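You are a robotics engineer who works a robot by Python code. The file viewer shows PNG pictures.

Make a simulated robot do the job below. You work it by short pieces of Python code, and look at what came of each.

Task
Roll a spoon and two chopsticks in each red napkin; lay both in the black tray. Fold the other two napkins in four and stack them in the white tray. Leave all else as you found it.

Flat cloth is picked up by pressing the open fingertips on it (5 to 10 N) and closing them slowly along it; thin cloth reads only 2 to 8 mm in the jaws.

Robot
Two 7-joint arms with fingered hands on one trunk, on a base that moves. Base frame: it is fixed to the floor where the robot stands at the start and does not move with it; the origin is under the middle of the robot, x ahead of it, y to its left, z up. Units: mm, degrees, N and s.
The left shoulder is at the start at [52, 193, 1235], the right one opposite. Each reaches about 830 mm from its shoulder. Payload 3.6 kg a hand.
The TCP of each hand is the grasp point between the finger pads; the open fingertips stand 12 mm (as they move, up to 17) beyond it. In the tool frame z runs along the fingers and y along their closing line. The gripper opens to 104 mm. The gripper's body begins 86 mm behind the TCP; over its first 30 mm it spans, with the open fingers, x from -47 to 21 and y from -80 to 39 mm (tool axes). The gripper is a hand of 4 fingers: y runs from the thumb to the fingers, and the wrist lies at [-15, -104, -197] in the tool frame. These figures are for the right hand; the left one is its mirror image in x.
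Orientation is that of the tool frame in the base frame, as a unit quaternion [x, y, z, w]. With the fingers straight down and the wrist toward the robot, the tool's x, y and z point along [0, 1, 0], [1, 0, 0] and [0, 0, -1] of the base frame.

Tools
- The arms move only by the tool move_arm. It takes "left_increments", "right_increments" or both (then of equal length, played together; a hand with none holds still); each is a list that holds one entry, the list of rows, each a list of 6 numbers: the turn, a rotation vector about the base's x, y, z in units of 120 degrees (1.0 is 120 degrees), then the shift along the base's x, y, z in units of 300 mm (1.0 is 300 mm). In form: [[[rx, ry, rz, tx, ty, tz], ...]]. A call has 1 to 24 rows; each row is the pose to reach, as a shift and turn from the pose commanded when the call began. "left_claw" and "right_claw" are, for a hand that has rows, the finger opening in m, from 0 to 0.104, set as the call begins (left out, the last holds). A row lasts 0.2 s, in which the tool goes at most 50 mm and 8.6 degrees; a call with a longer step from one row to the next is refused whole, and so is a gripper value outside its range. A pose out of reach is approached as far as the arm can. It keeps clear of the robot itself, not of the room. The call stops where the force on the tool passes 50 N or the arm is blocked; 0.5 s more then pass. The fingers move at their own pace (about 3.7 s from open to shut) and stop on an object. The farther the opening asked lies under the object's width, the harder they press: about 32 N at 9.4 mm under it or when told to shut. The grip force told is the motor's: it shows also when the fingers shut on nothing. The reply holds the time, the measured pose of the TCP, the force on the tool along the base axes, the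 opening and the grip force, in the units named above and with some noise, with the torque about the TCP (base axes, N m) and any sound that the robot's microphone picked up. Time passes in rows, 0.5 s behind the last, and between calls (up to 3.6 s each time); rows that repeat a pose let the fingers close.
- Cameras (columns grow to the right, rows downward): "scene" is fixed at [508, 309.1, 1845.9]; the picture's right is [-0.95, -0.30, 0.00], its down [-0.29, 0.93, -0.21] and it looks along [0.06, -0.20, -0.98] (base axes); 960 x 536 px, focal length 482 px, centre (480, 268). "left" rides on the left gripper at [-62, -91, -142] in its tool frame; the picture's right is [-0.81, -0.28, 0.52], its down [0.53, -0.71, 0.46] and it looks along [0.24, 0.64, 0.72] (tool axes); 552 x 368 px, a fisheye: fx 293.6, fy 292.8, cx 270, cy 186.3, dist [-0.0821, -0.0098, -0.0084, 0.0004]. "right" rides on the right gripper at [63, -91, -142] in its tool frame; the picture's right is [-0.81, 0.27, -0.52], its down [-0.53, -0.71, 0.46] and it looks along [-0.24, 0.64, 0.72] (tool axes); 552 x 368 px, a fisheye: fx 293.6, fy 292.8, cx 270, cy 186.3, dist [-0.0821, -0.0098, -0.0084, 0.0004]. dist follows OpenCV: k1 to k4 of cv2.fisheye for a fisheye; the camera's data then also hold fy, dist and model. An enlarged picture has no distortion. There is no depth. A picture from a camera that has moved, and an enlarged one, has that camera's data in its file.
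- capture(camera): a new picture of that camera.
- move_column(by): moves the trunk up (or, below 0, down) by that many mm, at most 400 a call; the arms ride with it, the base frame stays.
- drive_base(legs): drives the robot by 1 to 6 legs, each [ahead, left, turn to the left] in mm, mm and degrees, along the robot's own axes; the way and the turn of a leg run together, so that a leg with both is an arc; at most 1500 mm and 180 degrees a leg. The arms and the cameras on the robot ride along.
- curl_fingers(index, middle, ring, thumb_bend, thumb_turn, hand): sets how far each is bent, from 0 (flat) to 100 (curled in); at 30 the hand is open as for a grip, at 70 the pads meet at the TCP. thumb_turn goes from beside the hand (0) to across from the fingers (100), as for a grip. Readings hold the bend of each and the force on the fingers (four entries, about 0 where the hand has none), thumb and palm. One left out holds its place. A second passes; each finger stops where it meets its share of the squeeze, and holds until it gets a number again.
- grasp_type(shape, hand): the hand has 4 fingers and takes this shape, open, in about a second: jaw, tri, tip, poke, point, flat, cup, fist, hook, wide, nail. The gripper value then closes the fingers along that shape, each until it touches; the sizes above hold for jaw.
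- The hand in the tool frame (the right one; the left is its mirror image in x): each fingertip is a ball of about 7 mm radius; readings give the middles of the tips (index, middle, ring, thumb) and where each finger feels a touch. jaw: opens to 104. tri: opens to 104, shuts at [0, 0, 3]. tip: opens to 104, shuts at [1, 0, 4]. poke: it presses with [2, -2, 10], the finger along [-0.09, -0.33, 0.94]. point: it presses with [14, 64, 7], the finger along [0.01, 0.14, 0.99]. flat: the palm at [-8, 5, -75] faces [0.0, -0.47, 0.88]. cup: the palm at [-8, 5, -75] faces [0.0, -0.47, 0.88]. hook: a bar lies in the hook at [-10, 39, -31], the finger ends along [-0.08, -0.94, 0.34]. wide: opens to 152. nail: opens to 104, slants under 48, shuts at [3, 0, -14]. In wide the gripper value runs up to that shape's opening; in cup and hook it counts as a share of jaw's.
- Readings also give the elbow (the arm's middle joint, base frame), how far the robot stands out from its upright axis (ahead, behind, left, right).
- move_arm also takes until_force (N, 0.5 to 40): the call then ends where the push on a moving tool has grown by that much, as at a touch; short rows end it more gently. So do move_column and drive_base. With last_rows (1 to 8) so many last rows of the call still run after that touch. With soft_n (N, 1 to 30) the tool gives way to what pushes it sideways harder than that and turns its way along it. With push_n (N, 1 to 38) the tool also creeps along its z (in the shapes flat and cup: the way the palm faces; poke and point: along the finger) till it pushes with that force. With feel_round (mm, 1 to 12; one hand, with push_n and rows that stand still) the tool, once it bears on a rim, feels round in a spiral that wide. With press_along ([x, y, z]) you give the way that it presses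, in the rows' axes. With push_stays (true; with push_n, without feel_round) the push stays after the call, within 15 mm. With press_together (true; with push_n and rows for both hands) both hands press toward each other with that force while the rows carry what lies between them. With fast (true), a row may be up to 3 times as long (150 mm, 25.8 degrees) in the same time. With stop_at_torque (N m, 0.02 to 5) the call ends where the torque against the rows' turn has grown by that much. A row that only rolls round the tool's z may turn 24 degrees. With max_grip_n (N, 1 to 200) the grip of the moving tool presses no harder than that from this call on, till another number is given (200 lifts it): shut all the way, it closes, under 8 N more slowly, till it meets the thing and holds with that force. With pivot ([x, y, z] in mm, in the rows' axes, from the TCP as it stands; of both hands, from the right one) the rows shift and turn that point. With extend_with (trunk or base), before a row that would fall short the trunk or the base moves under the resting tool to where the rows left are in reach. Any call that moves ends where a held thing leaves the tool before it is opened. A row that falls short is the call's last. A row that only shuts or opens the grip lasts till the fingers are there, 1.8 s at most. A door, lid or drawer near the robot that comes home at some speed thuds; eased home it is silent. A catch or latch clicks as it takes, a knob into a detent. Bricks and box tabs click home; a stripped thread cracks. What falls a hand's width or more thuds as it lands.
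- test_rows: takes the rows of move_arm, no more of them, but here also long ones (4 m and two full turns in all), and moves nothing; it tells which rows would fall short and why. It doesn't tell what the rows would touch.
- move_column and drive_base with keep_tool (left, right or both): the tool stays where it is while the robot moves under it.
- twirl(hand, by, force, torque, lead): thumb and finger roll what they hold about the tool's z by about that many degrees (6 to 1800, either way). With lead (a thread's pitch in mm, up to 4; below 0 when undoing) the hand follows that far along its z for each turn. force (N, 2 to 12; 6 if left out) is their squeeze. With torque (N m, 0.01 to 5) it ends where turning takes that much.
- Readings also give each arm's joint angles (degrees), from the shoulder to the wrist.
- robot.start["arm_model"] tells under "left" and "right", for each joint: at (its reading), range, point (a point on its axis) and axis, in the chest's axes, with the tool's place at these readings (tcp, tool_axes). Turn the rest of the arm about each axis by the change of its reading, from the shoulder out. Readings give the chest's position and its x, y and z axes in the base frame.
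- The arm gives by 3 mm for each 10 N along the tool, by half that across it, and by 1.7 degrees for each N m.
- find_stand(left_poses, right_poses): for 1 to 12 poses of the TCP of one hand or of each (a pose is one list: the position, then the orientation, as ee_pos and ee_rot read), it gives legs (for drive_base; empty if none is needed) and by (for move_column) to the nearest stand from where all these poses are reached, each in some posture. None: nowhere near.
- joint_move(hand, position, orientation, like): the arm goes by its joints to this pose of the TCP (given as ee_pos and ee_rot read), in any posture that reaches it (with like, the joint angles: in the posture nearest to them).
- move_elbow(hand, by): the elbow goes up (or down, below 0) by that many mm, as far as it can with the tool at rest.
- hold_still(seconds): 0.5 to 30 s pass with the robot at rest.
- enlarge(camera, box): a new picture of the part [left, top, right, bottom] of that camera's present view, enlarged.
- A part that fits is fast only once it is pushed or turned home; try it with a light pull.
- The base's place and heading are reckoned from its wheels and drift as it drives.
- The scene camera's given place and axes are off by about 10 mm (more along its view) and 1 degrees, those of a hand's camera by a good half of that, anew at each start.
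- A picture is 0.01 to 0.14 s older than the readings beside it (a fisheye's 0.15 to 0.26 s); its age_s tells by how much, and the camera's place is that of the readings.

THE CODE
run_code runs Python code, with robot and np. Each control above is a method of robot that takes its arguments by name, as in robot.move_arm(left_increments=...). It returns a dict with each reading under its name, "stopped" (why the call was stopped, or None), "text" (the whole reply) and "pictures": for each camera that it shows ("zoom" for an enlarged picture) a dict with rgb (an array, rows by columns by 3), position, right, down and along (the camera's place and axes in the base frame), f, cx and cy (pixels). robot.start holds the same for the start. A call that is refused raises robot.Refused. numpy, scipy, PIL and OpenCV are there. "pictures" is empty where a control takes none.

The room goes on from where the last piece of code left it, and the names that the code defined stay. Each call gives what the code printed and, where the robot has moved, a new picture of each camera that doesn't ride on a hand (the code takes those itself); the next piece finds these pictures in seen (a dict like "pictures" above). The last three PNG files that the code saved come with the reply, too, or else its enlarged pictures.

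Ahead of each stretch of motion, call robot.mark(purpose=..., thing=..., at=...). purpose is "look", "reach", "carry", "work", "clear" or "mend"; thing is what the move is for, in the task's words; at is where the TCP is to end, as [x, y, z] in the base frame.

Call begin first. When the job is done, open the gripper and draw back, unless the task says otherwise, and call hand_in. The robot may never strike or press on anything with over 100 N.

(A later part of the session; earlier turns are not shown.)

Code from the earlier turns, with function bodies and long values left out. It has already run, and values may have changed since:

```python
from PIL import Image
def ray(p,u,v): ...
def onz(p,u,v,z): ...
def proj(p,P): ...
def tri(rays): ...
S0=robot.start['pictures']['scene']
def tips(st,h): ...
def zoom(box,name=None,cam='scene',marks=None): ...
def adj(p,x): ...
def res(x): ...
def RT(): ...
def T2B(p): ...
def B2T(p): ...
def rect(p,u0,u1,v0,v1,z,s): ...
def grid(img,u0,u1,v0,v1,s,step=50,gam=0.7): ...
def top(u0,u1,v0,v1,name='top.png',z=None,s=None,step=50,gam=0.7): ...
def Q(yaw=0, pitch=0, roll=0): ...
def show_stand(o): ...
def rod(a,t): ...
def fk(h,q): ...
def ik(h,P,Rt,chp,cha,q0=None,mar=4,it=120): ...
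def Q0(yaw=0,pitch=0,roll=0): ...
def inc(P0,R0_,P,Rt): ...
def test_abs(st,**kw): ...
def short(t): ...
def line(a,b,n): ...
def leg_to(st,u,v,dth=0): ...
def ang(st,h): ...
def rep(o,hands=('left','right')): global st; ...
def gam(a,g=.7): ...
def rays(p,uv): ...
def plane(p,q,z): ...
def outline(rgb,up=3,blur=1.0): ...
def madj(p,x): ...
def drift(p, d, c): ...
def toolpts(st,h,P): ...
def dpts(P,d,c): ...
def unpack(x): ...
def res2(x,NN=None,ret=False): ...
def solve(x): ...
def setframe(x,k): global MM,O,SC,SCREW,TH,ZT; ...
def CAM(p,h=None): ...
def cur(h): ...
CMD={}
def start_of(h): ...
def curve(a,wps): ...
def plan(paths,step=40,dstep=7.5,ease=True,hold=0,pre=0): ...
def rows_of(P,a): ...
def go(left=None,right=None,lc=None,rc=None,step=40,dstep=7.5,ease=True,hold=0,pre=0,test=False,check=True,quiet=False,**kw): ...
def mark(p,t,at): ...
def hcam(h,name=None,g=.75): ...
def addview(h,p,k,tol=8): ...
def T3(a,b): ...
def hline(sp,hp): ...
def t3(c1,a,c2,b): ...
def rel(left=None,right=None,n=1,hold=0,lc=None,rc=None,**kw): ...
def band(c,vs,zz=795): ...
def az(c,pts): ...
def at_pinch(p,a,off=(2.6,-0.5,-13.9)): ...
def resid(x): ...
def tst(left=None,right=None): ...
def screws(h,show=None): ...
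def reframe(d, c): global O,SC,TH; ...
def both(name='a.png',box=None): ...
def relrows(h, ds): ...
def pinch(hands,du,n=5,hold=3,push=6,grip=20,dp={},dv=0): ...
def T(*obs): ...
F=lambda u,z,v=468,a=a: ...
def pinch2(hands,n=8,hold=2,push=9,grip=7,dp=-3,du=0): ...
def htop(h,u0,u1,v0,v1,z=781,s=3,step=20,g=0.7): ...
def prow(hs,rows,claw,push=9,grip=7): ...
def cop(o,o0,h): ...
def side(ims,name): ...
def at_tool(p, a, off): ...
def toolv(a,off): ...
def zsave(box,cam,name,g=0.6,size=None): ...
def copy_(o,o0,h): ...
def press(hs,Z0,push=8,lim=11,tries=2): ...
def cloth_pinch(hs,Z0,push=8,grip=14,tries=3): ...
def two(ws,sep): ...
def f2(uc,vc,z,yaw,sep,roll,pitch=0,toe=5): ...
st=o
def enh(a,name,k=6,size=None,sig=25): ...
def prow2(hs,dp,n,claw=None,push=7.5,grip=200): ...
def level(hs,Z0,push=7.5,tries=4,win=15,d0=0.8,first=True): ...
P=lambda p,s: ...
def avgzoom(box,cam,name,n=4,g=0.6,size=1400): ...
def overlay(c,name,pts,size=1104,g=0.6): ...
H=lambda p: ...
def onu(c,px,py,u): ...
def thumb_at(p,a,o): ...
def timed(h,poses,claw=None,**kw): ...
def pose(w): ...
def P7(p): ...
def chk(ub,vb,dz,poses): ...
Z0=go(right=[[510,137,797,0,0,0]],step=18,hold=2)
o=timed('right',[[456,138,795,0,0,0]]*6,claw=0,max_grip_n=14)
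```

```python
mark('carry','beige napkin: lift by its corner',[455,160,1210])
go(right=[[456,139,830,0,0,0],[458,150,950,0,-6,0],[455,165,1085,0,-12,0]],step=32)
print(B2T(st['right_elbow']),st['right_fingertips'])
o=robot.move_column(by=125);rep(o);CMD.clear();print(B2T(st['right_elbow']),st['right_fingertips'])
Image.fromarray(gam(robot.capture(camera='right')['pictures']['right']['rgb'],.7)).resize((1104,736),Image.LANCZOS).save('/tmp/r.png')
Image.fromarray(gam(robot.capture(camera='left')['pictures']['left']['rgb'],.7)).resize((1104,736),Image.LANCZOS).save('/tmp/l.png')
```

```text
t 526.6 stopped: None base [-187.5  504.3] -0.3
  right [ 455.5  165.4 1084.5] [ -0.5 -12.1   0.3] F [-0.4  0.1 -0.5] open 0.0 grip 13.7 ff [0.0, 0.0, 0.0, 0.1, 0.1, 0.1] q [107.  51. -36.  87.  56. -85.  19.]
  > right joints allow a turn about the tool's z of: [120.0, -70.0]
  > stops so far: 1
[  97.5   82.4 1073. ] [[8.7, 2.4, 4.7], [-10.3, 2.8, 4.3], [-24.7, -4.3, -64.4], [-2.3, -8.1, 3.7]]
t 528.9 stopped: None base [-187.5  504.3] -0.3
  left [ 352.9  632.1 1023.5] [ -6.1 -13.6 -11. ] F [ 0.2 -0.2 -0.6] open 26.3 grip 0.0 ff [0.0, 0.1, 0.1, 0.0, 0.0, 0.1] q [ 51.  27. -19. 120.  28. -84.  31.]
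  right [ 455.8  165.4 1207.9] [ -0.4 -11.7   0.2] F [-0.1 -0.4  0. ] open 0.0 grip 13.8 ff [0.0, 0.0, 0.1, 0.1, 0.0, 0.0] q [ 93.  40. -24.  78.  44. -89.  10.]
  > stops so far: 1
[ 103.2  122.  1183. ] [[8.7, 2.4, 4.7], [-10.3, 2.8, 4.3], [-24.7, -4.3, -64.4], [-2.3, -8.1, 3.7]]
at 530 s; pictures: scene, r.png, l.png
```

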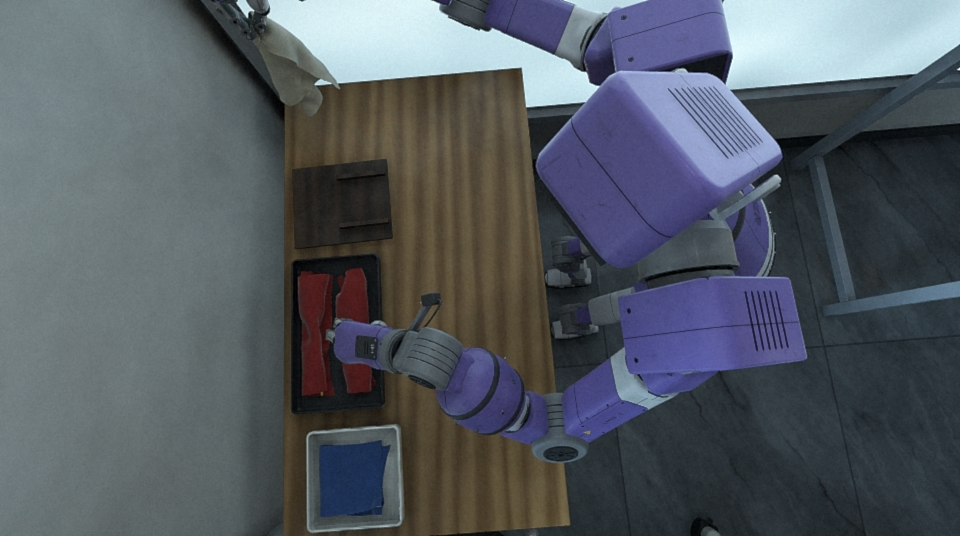

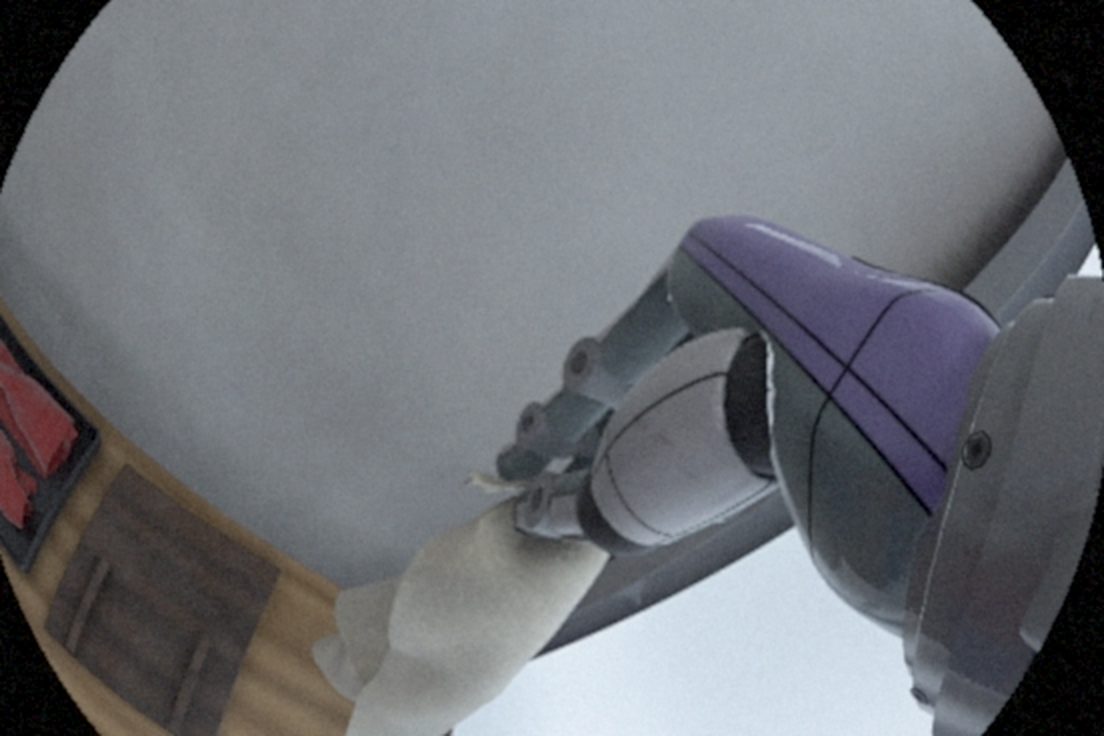

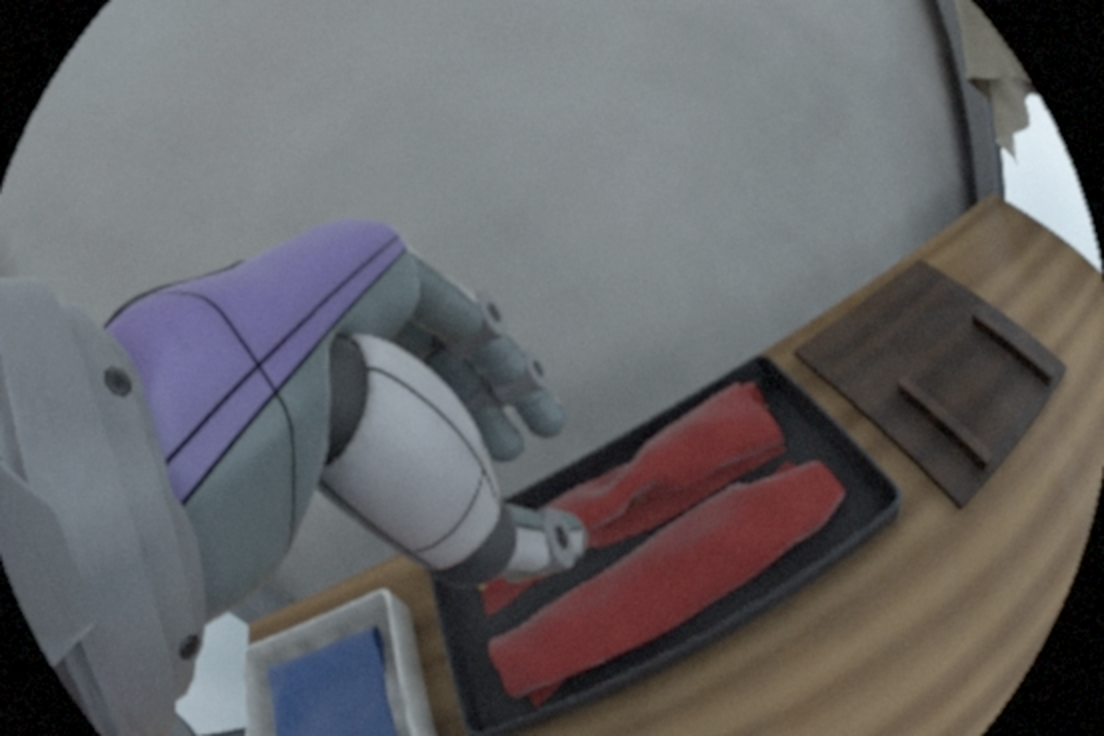

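```python
mark('carry','beige napkin to the clear table',[233,321,1208])
o=robot.drive_base(legs=[leg_to(st,-410,660)]);rep(o);CMD.clear()
r1=screws('left')
p=robot.capture(camera='scene')['pictures']['scene']
c_=proj(CAM(p),T2B([[233,321,1208],[233,321,850]]));print(c_)
Z=avgzoom([330,0,530,220],'scene','/tmp/z.png',n=4,g=0.6,size=1400)
ZL=avgzoom([330,0,552,200],'left','/tmp/l.png',n=4,g=0.6,size=1000)
```

```text
t 532.5 stopped: None base [-407.8  655.4] -0.1
  left [ 135.7  782.6 1025.1] [ -5.9 -13.7 -10.9] F [-0.  -0.3 -0.3] open 26.3 grip 0.1 ff [0.1, 0.0, 0.0, 0.1, 0.1, 0.0] q [ 52.  27. -19. 120.  28. -84.  31.]
  right [ 240.5  316.1 1209.3] [ -0.2 -11.8   0.2] F [-0.  -0.1 -0.3] open 0.0 grip 14.3 ff [0.1, 0.0, 0.1, 0.0, 0.1, 0.0] q [ 93.  40. -24.  78.  44. -89.  10.]
  > stops so far: 1
left seen - told [-3.9  6.2  0. ] score 8.2 at [ 100.7  822.9 1138. ]
[[404.2 100. ]
 [433.  186.2]]
at 536 s; pictures: scene, z.png, l.png
```

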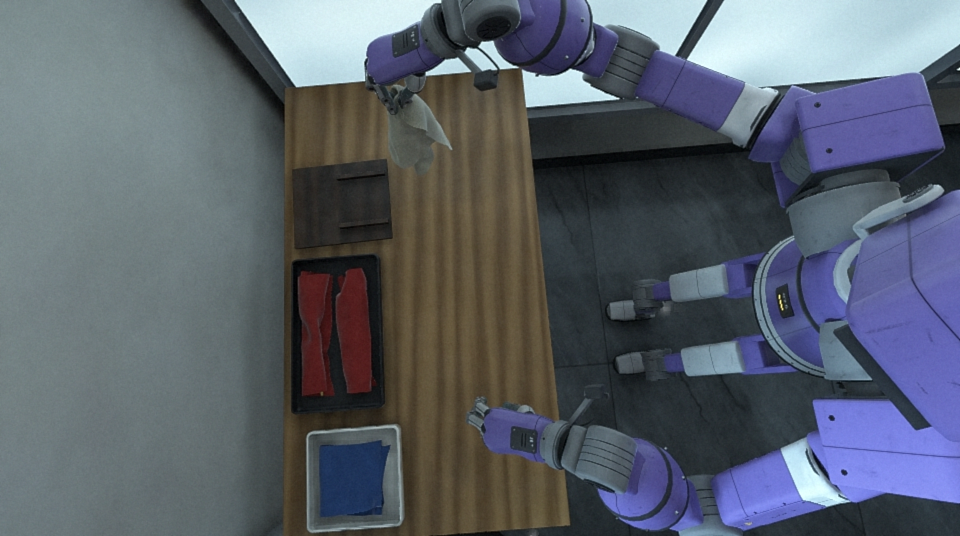

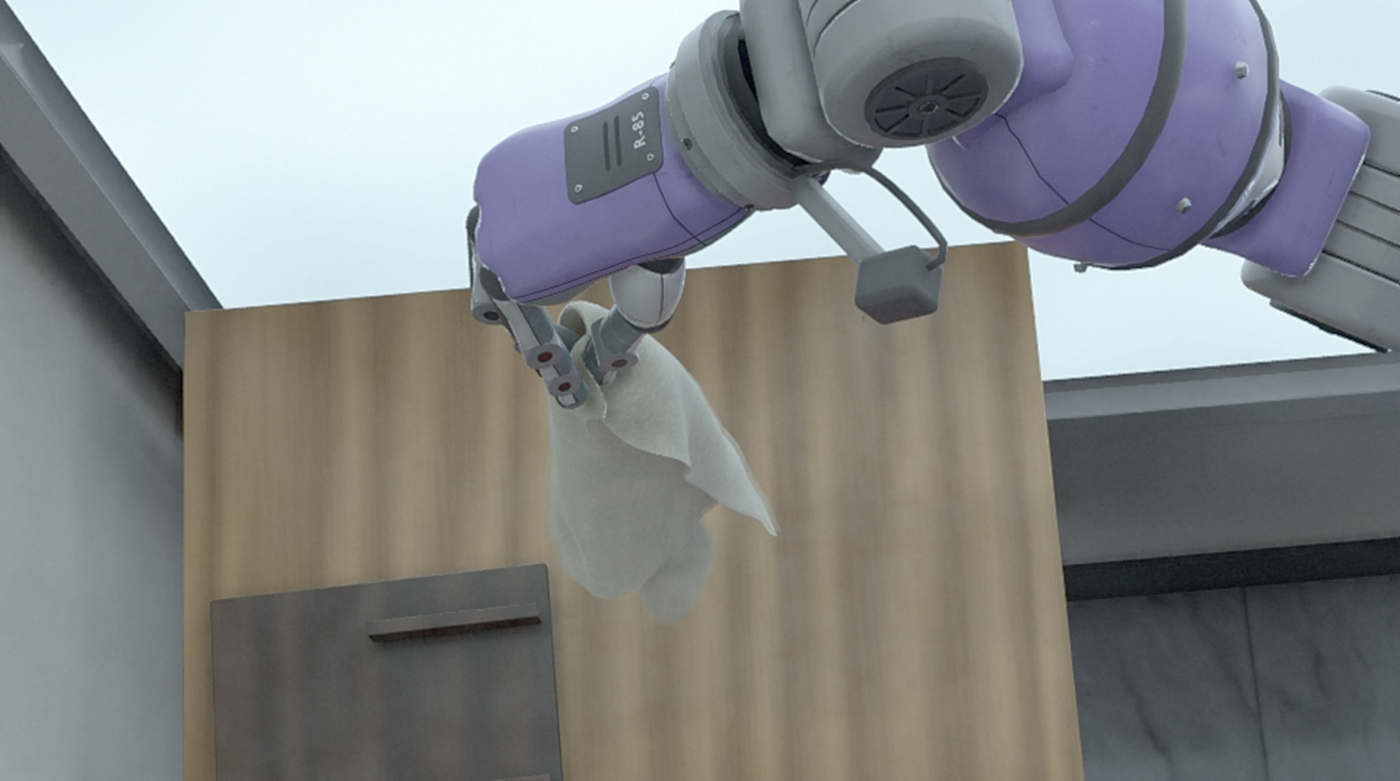

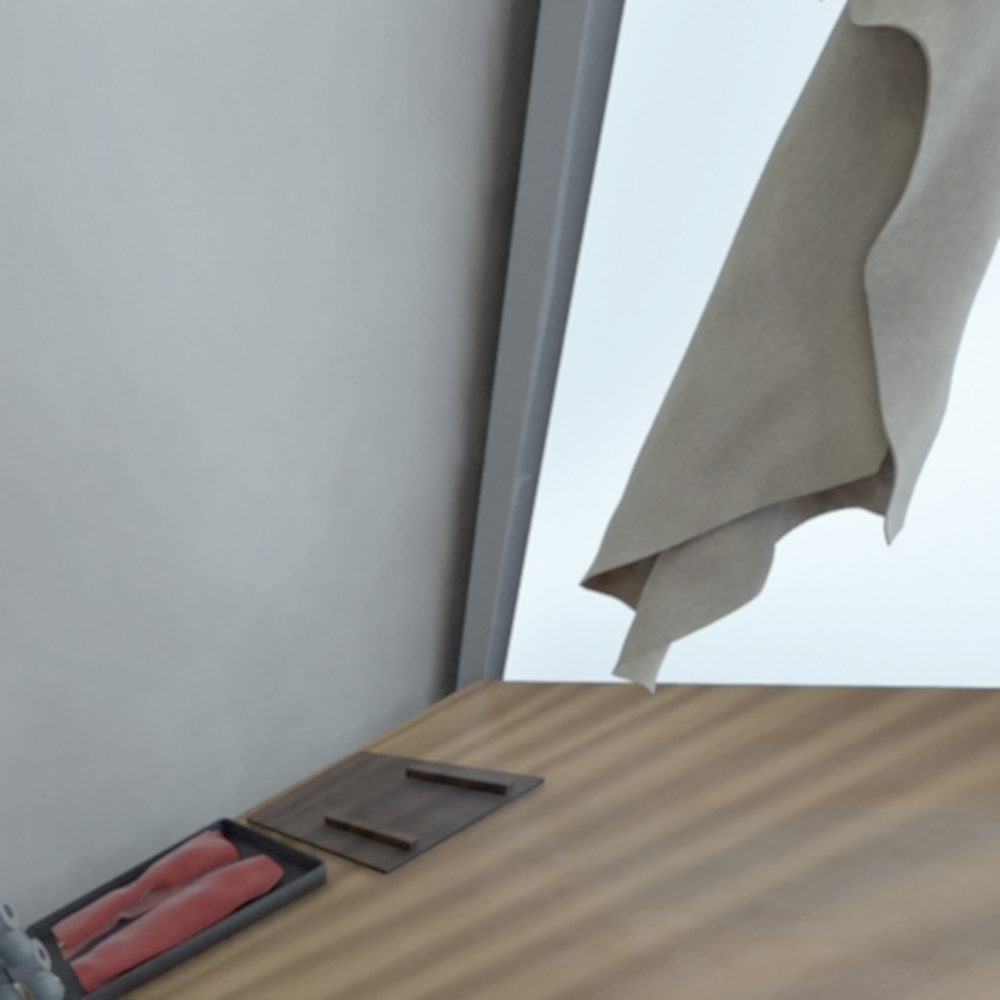

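```python
r2=screws('right','/tmp/sc.png')
print(r1,r2)
CS=CAM(Z);CL=CAM(ZL,'left')
print(Z['rgb'].shape,ZL['rgb'].shape)
ss=960/1400;sl=ZL['rgb'].shape[1]/1000
for n_,a_,b_ in[('D',(778,535),(888,545)),('hem kink',(688,465),(866,265)),('low',(665,622),(613,675))]:
    print(n_,t3(CS,np.array(a_)*ss,CL,np.array(b_)*sl))
```

```text
right seen - told [4.8 7.9 0. ] score 15.5 at [ 204.3  302.4 1328. ]
(array([ 438. ,  387.4, 1138. ]), array([ 432.1,  391.8, 1138. ])) (array([ 722.9,  -60.3, 1328. ]), array([ 724.5,  -51.2, 1328. ]))
(536, 960, 3) (552, 552, 3)
D (array([173.3, 306. , 994.6]), [4.7, 4.7])
hem kink (array([ 211.3,  318.4, 1103.4]), [2.0, 2.0])
low (array([245.3, 330.8, 946.6]), [3.4, 3.4])
at 536 s; pictures: sc.png
```

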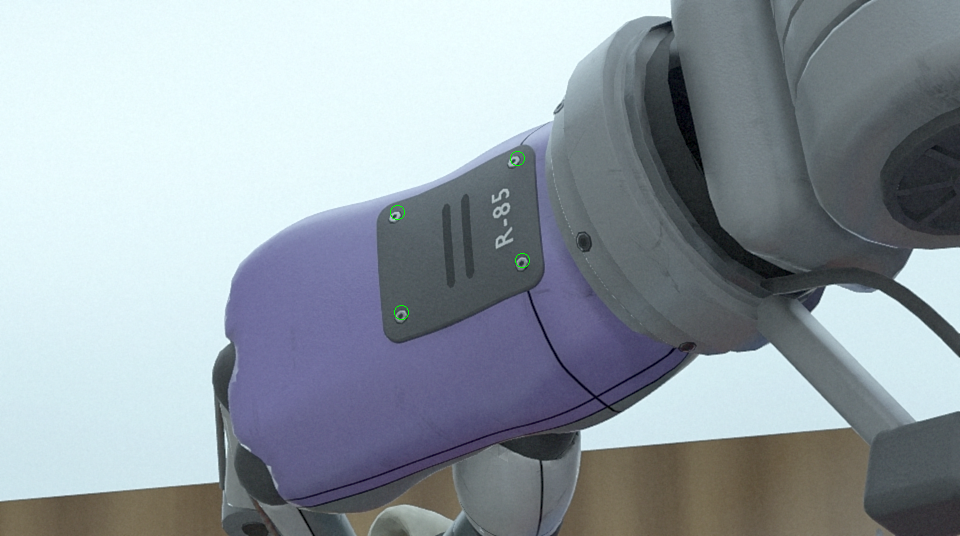

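```python
def recal(r1,r2):
    c=(r1[0]+r2[0])/2;d=((r1[1]-r1[0])+(r2[1]-r2[0]))/2
    a=lambda w:np.degrees(np.arctan2(w[1],w[0]))
    th=a(r1[1]-r2[1])-a(r1[0]-r2[0]);print('shift',d[:2],'turn',th)
    c=c.copy();c[2]=0;reframe([d[0],d[1],th],c)
recal(r1,r2)
screws('left');screws('right');rep(st)
Z=avgzoom([360,60,480,190],'scene','/tmp/z.png',n=6,g=0.6,size=1400)
ZL=avgzoom([400,0,552,150],'left','/tmp/l.png',n=6,g=0.6,size=1000)
ZR=avgzoom([130,220,330,368],'right','/tmp/r.png',n=4,g=0.6,size=1000)
```

```text
shift [-2.1  6.7] turn 0.9507542956488919
left seen - told [0. 0. 0.] score 8.5 at [  96.8  829.  1138. ]
right seen - told [ 0.1 -0.   0. ] score 16.1 at [ 209.   310.3 1328. ]
t 532.5 stopped: None base [-408.8  653.1] 0.8
  left [ 132.5  789.3 1025.1] [ -4.9 -13.7 -10.9] F [-0.  -0.3 -0.3] open 26.3 grip 0.1 ff [0.1, 0.0, 0.0, 0.1, 0.1, 0.0] q [ 52.  27. -19. 120.  28. -84.  31.]
  right [ 245.   324.6 1209.3] [  0.8 -11.8   0.2] F [-0.  -0.1 -0.3] open 0.0 grip 14.3 ff [0.1, 0.0, 0.1, 0.0, 0.1, 0.0] q [ 93.  40. -24.  78.  44. -89.  10.]
  > stops so far: 1
at 536 s; pictures: z.png, l.png, r.png
```

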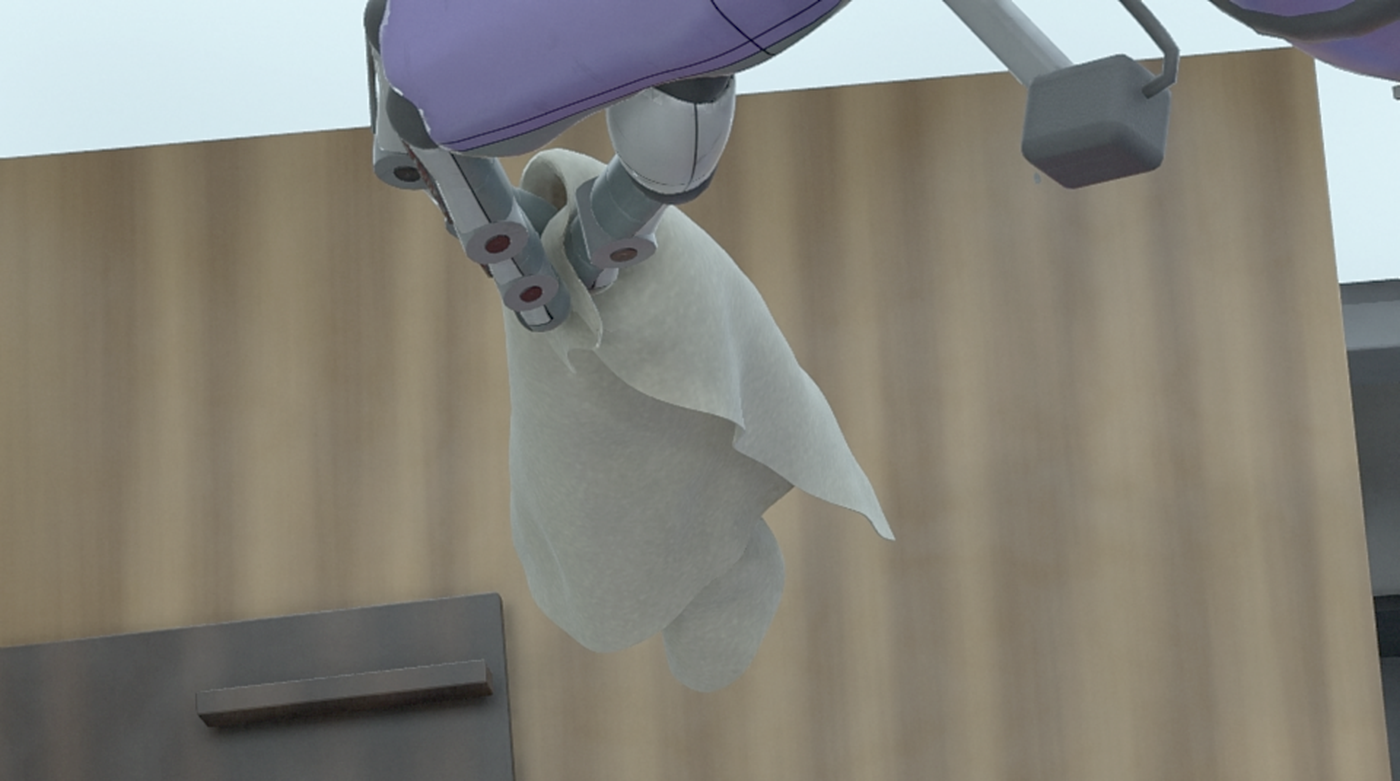

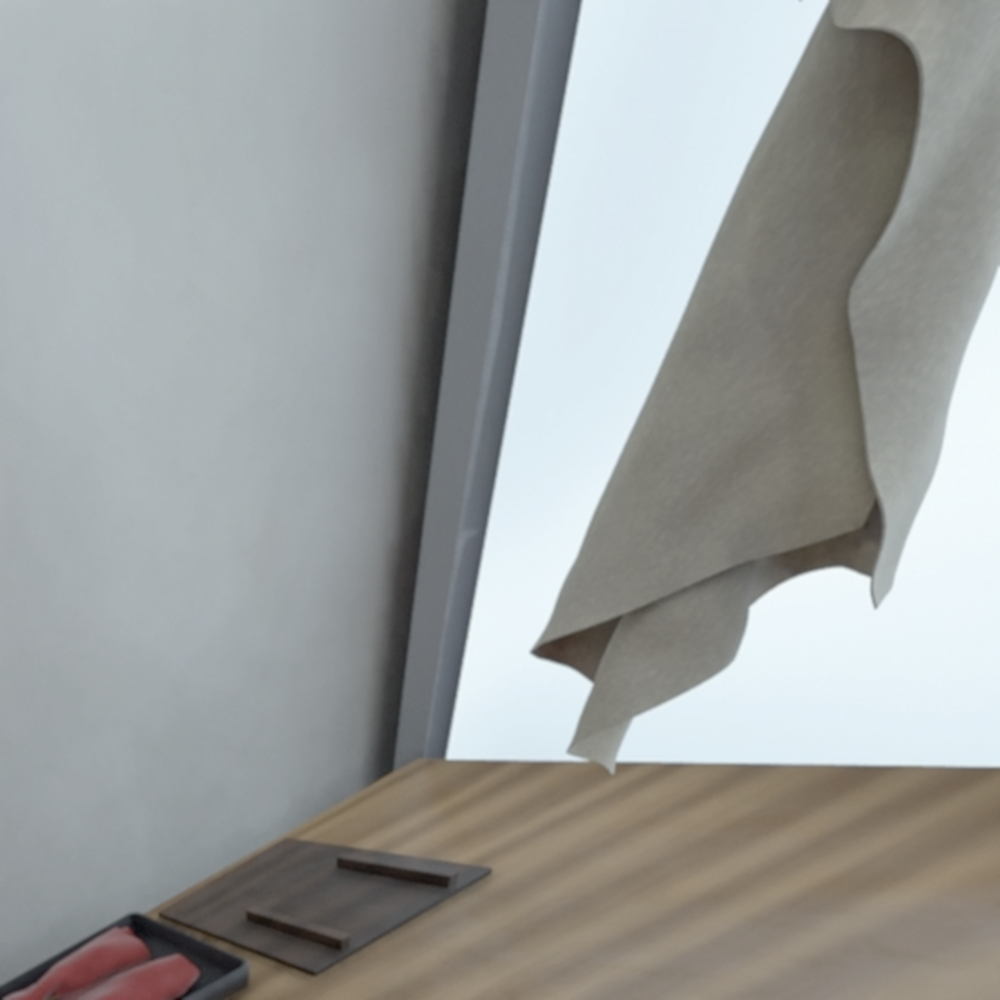

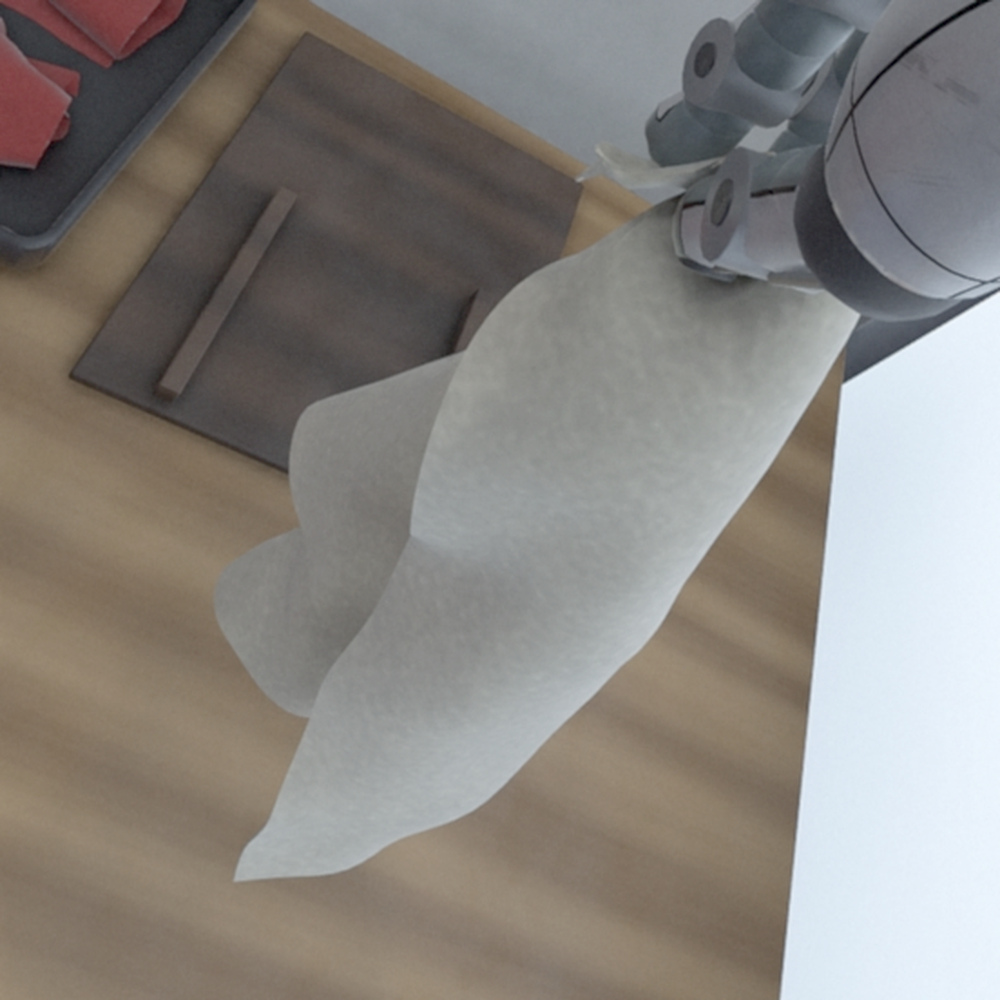

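```python
CS=CAM(Z);CL=CAM(ZL,'left');CR=CAM(ZR,'right');ss=960/1400;sl=.552
def t3n(*a):
    X,e=tri([ray(c,*p) for c,p in a]);return B2T(X),e
A_=lambda s,*p:np.array(p)*s
print('D',t3n((CS,A_(ss,895,540)),(CL,A_(sl,876,608)),(CR,A_(sl,234,881))))
print('D2',t3n((CS,A_(ss,868,512)),(CL,A_(sl,871,575)),(CR,A_(sl,268,825))))
print('kink',t3n((CS,A_(ss,740,428)),(CL,A_(sl,850,300)),(CR,A_(sl,412,535))))
print('hem mid',t3n((CS,A_(ss,795,487)),(CL,A_(sl,870,480)),(CR,A_(sl,322,690))))
print('lower hem',t3n((CL,A_(sl,840,566)),(CR,A_(sl,340,872))),t3n((CL,A_(sl,790,580)),(CR,A_(sl,480,805))))
print('far lobe',t3n((CS,A_(ss,600,650)),(CL,A_(sl,532,652)),(CR,A_(sl,305,410))))
print('low lobe',t3n((CS,A_(ss,705,690)),(CL,A_(sl,568,752)),(CR,A_(sl,218,585))))
print('tipB',t3n((CS,A_(ss,572,372)),(CR,A_(sl,580,182))))
```

```text
D (array([176. , 305.1, 992.9]), [0.8, 0.2, 0.7])
D2 (array([ 183.7,  303.6, 1005.9]), [1.9, 1.0, 2.1])
kink (array([ 214.3,  322.8, 1103.2]), [3.0, 1.1, 2.3])
hem mid (array([ 200.1,  310.9, 1041.9]), [4.0, 6.3, 4.5])
lower hem (array([ 189.3,  288.6, 1006.8]), [8.8, 8.8]) (array([215.4, 255. , 994. ]), [10.3, 10.3])
far lobe (array([ 272.7,  342.2, 1005.7]), [1.6, 2.2, 1.2])
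low lobe (array([245.8, 333.5, 946.1]), [1.7, 3.1, 3.9])
tipB (array([ 247.3,  341.3, 1181.8]), [0.2, 0.2])
at 536 s; pictures: none, as the robot has not moved
```

```python
Lp=[78,590,1028,18,8,-72]
go(left=[[100,690,1030,8,-2,-45],Lp],right=[[200,435,1209,0.8,-12,0],[155,545,1209,0.8,-12,0]],test=True)
mark('reach','beige napkin: second corner',[78,590,1028])
go(left=[[100,690,1030,8,-2,-45],Lp],right=[[200,435,1209,0.8,-12,0],[155,545,1209,0.8,-12,0]],lc=58,step=22,hold=2)
c_=proj(CAM(S0),T2B([[86,525,993]]))[0];print(c_)
Z=avgzoom([c_[0]-70,c_[1]-50,c_[0]+70,c_[1]+50],'scene','/tmp/z.png',n=4,g=0.6,size=1400)
ZL=avgzoom([200,130,440,330],'left','/tmp/l.png',n=4,g=0.6,size=1000)
ZR=avgzoom([130,220,330,368],'right','/tmp/r.png',n=4,g=0.6,size=1000)
```

```text
11 rows: every row is in reach
t 538.7 stopped: None base [-409.   653.1] 0.8
  left [  77.2  590.  1028.2] [ 18.1   8.  -71.8] F [ 1.1 -1.5 -0.4] open 56.5 grip 0.0 ff [0.0, 0.0, 0.0, 0.0, 0.0, 0.1] q [ 33.  10. -30. 124.  15. -56.  89.]
  right [ 154.   544.9 1208.9] [  0.8 -12.    0. ] F [-0.2 -0.5 -0.2] open 0.0 grip 14.4 ff [0.1, 0.1, 0.0, 0.0, 0.1, 0.0] q [  96.   28.  -40.  109.   40. -108.   47.]
  > left joints allow a turn about the tool's z of: [340.0, -110.0]
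  > right joints allow a turn about the tool's z of: [140.0, -140.0]
  > stops so far: 1
[508.9 255.5]
at 543 s; pictures: scene, z.png, l.png, r.png
```

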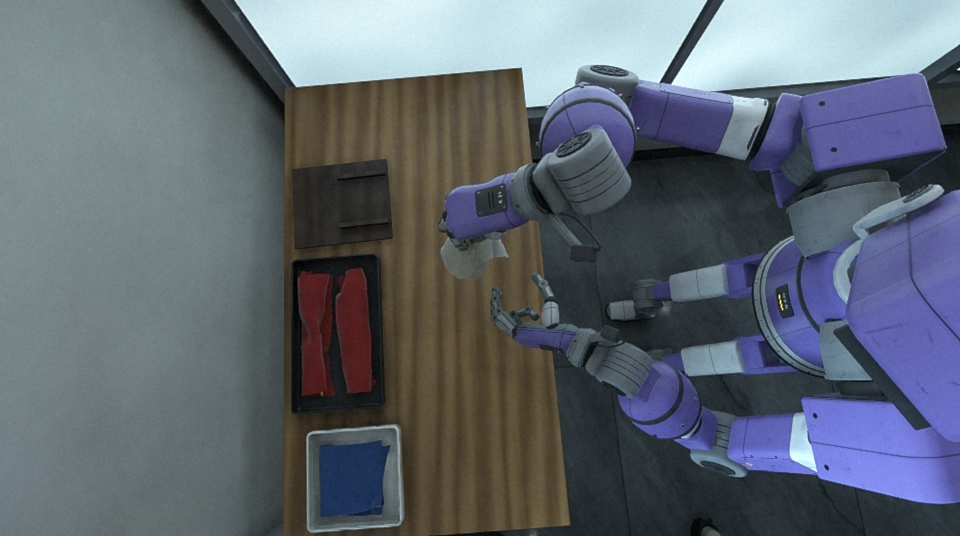

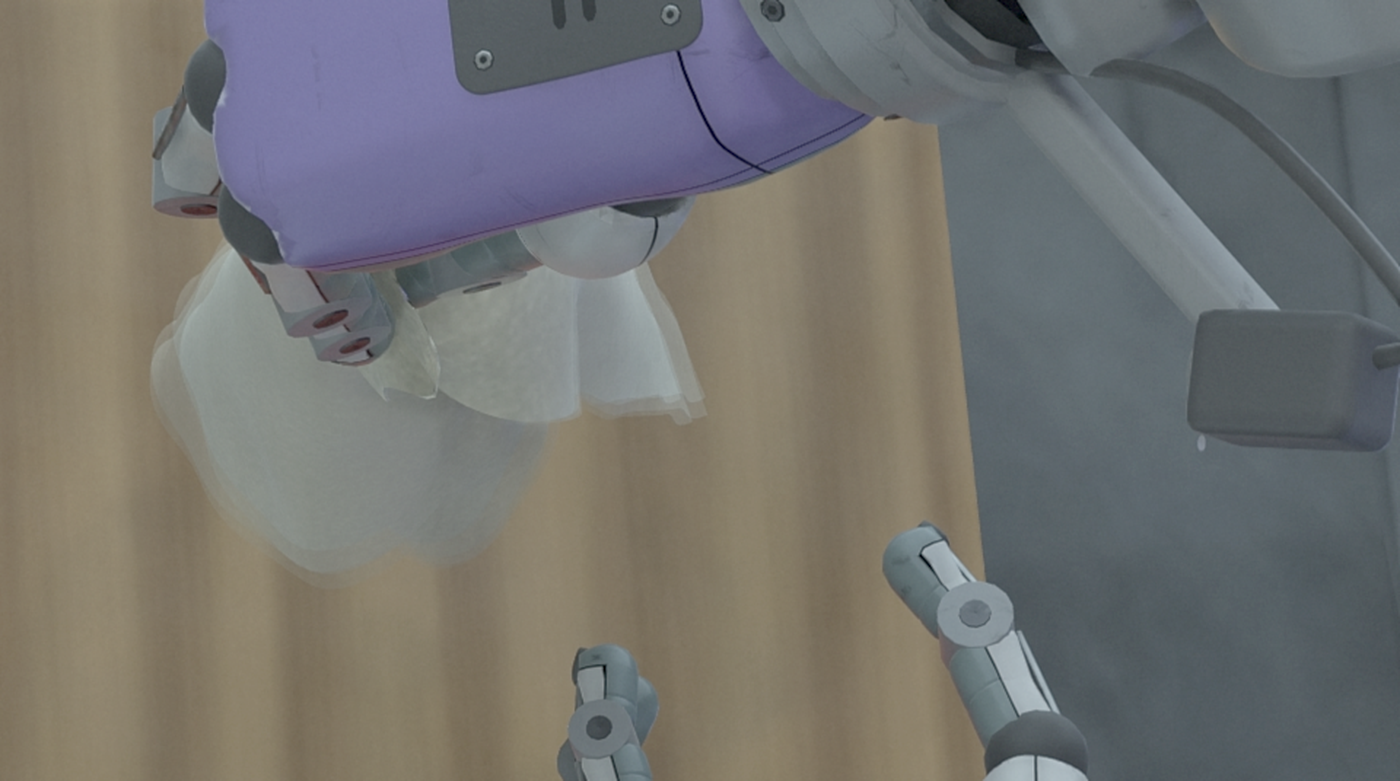

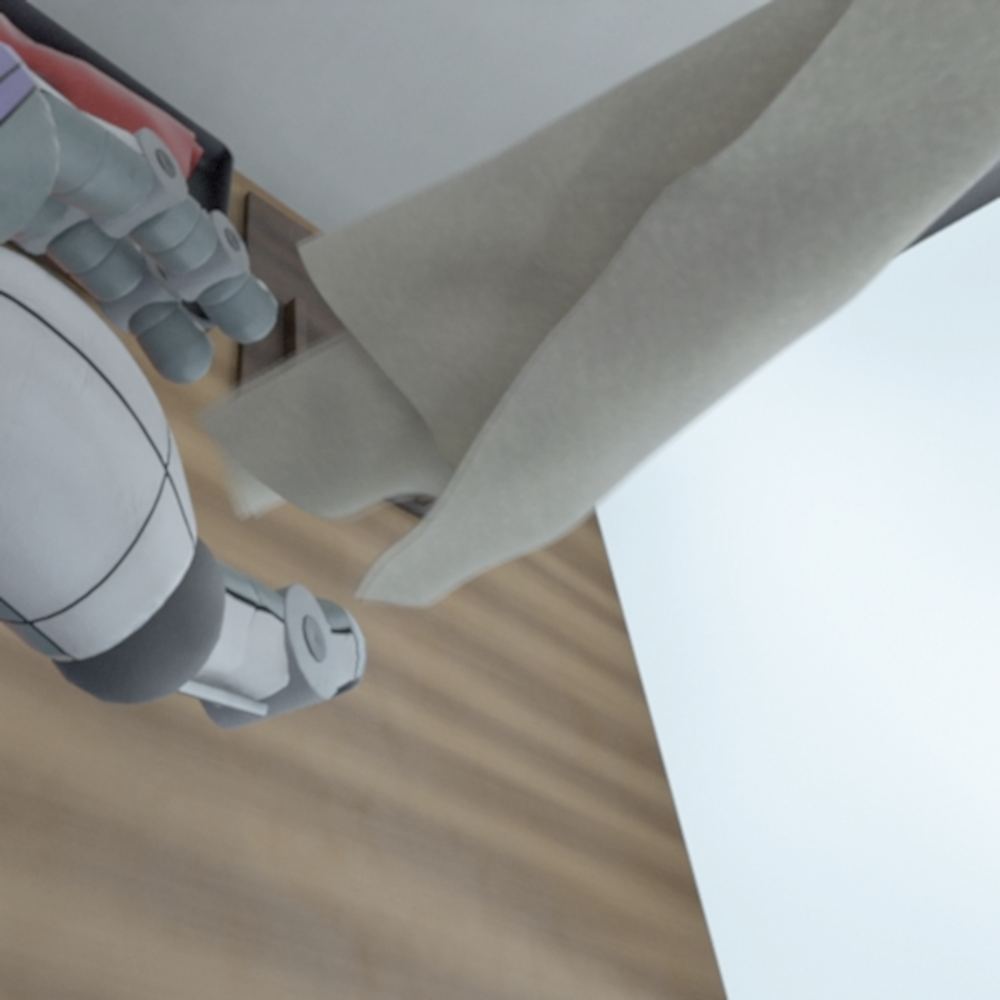

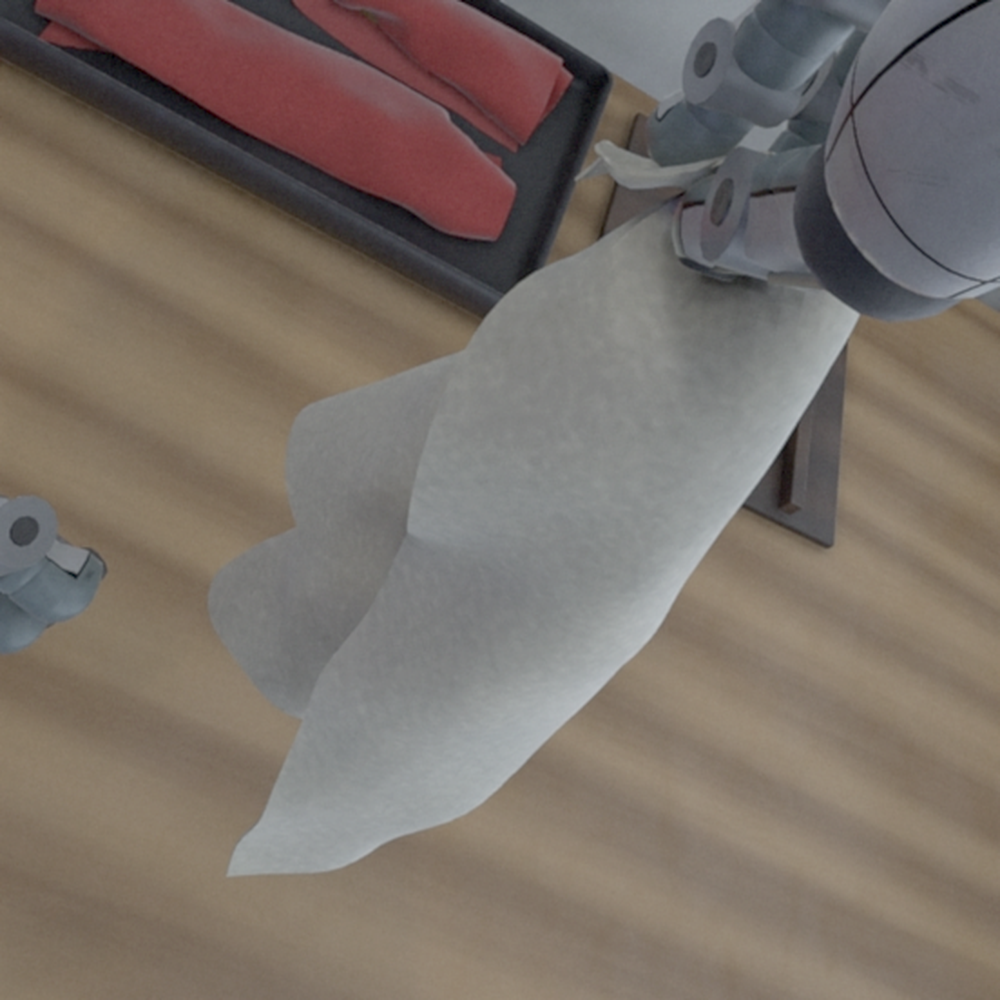

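```python
CS=CAM(Z);CL=CAM(ZL,'left');CR=CAM(ZR,'right')
D_=t3n((CS,A_(ss,695,415)),(CL,A_(sl,360,598)),(CR,A_(sl,228,876)));print('D',D_)
def curve3(c1,p1,c2,poly):
    # point p1 of view 1 matched to a polyline in view 2
    poly=np.array(poly,float);Pp=np.vstack([np.linspace(poly[i],poly[i+1],30) for i in range(len(poly)-1)])
    best=min(((t3(c1,p1,c2,p)) for p in Pp),key=lambda r:r[1][0]);return best
hemR=np.array([(228,876),(240,845),(262,820),(285,765),(305,715),(320,680),(370,610),(408,540)])*sl
lowR=np.array([(228,876),(330,873),(400,840),(480,805),(560,725)])*sl
for p in[(385,555),(420,520),(450,475),(500,400)]: print('hem',curve3(CL,np.array(p)*sl,CR,hemR))
for p in[(430,606),(470,580),(530,550),(590,515)]: print('low',curve3(CL,np.array(p)*sl,CR,lowR))
```

```text
D (array([ 86.6, 528. , 996.6]), [3.8, 2.3, 1.7])
hem (array([  89.7,  530.2, 1010.3]), [0.0, 0.0])
hem (array([  92.8,  531.4, 1023.1]), [0.0, 0.0])
hem (array([  97.1,  534.5, 1035.9]), [0.0, 0.0])
hem (array([ 103.7,  539.6, 1056.1]), [0.0, 0.0])
low (array([120.8, 461.8, 965.5]), [0.1, 0.1])
low (array([109. , 480.6, 996.7]), [0.0, 0.0])
low (array([ 107.3,  483.7, 1019.9]), [0.4, 0.4])
low (array([ 101. ,  494.2, 1045.2]), [0.4, 0.4])
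at 543 s; pictures: none, as the robot has not moved
```

```python
G_=[97,521,1021,18,8,-72]
mark('reach','beige napkin: second corner',G_)
go(left=[G_],step=20,lc=44,quiet=True)
mark('work','pinch the second corner of the beige napkin',G_)
o=timed('left',[G_]*6,claw=0,max_grip_n=14);print(o['left_fingertips'],o['left_bend'])
ZL=avgzoom([180,150,400,330],'left','/tmp/l.png',n=3,g=0.6,size=1000)
ZR=avgzoom([130,220,330,368],'right','/tmp/r.png',n=3,g=0.6,size=1000)
```

```text
t 548.0 stopped: None base [-409.   653.1] 0.8
  left [  96.1  521.6 1021.5] [ 18.    7.9 -72. ] F [ 1.1 -1.3 -0.3] open 0.0 grip 13.9 ff [0.1, 0.0, 0.0, 0.0, 0.0, 0.0] q [ 45.   9. -45. 113.   4. -54. 105.]
  > left joints allow a turn about the tool's z of: [340.0, -120.0]
  > stops so far: 1
[[-10.9, 2.0, 4.8], [7.4, 0.9, 5.5], [25.4, -3.5, -65.1], [-1.0, -5.7, 3.8]] [70.0, 71.0, 100.0, 70.0, 100.0]
at 548 s; pictures: scene, l.png, r.png
```

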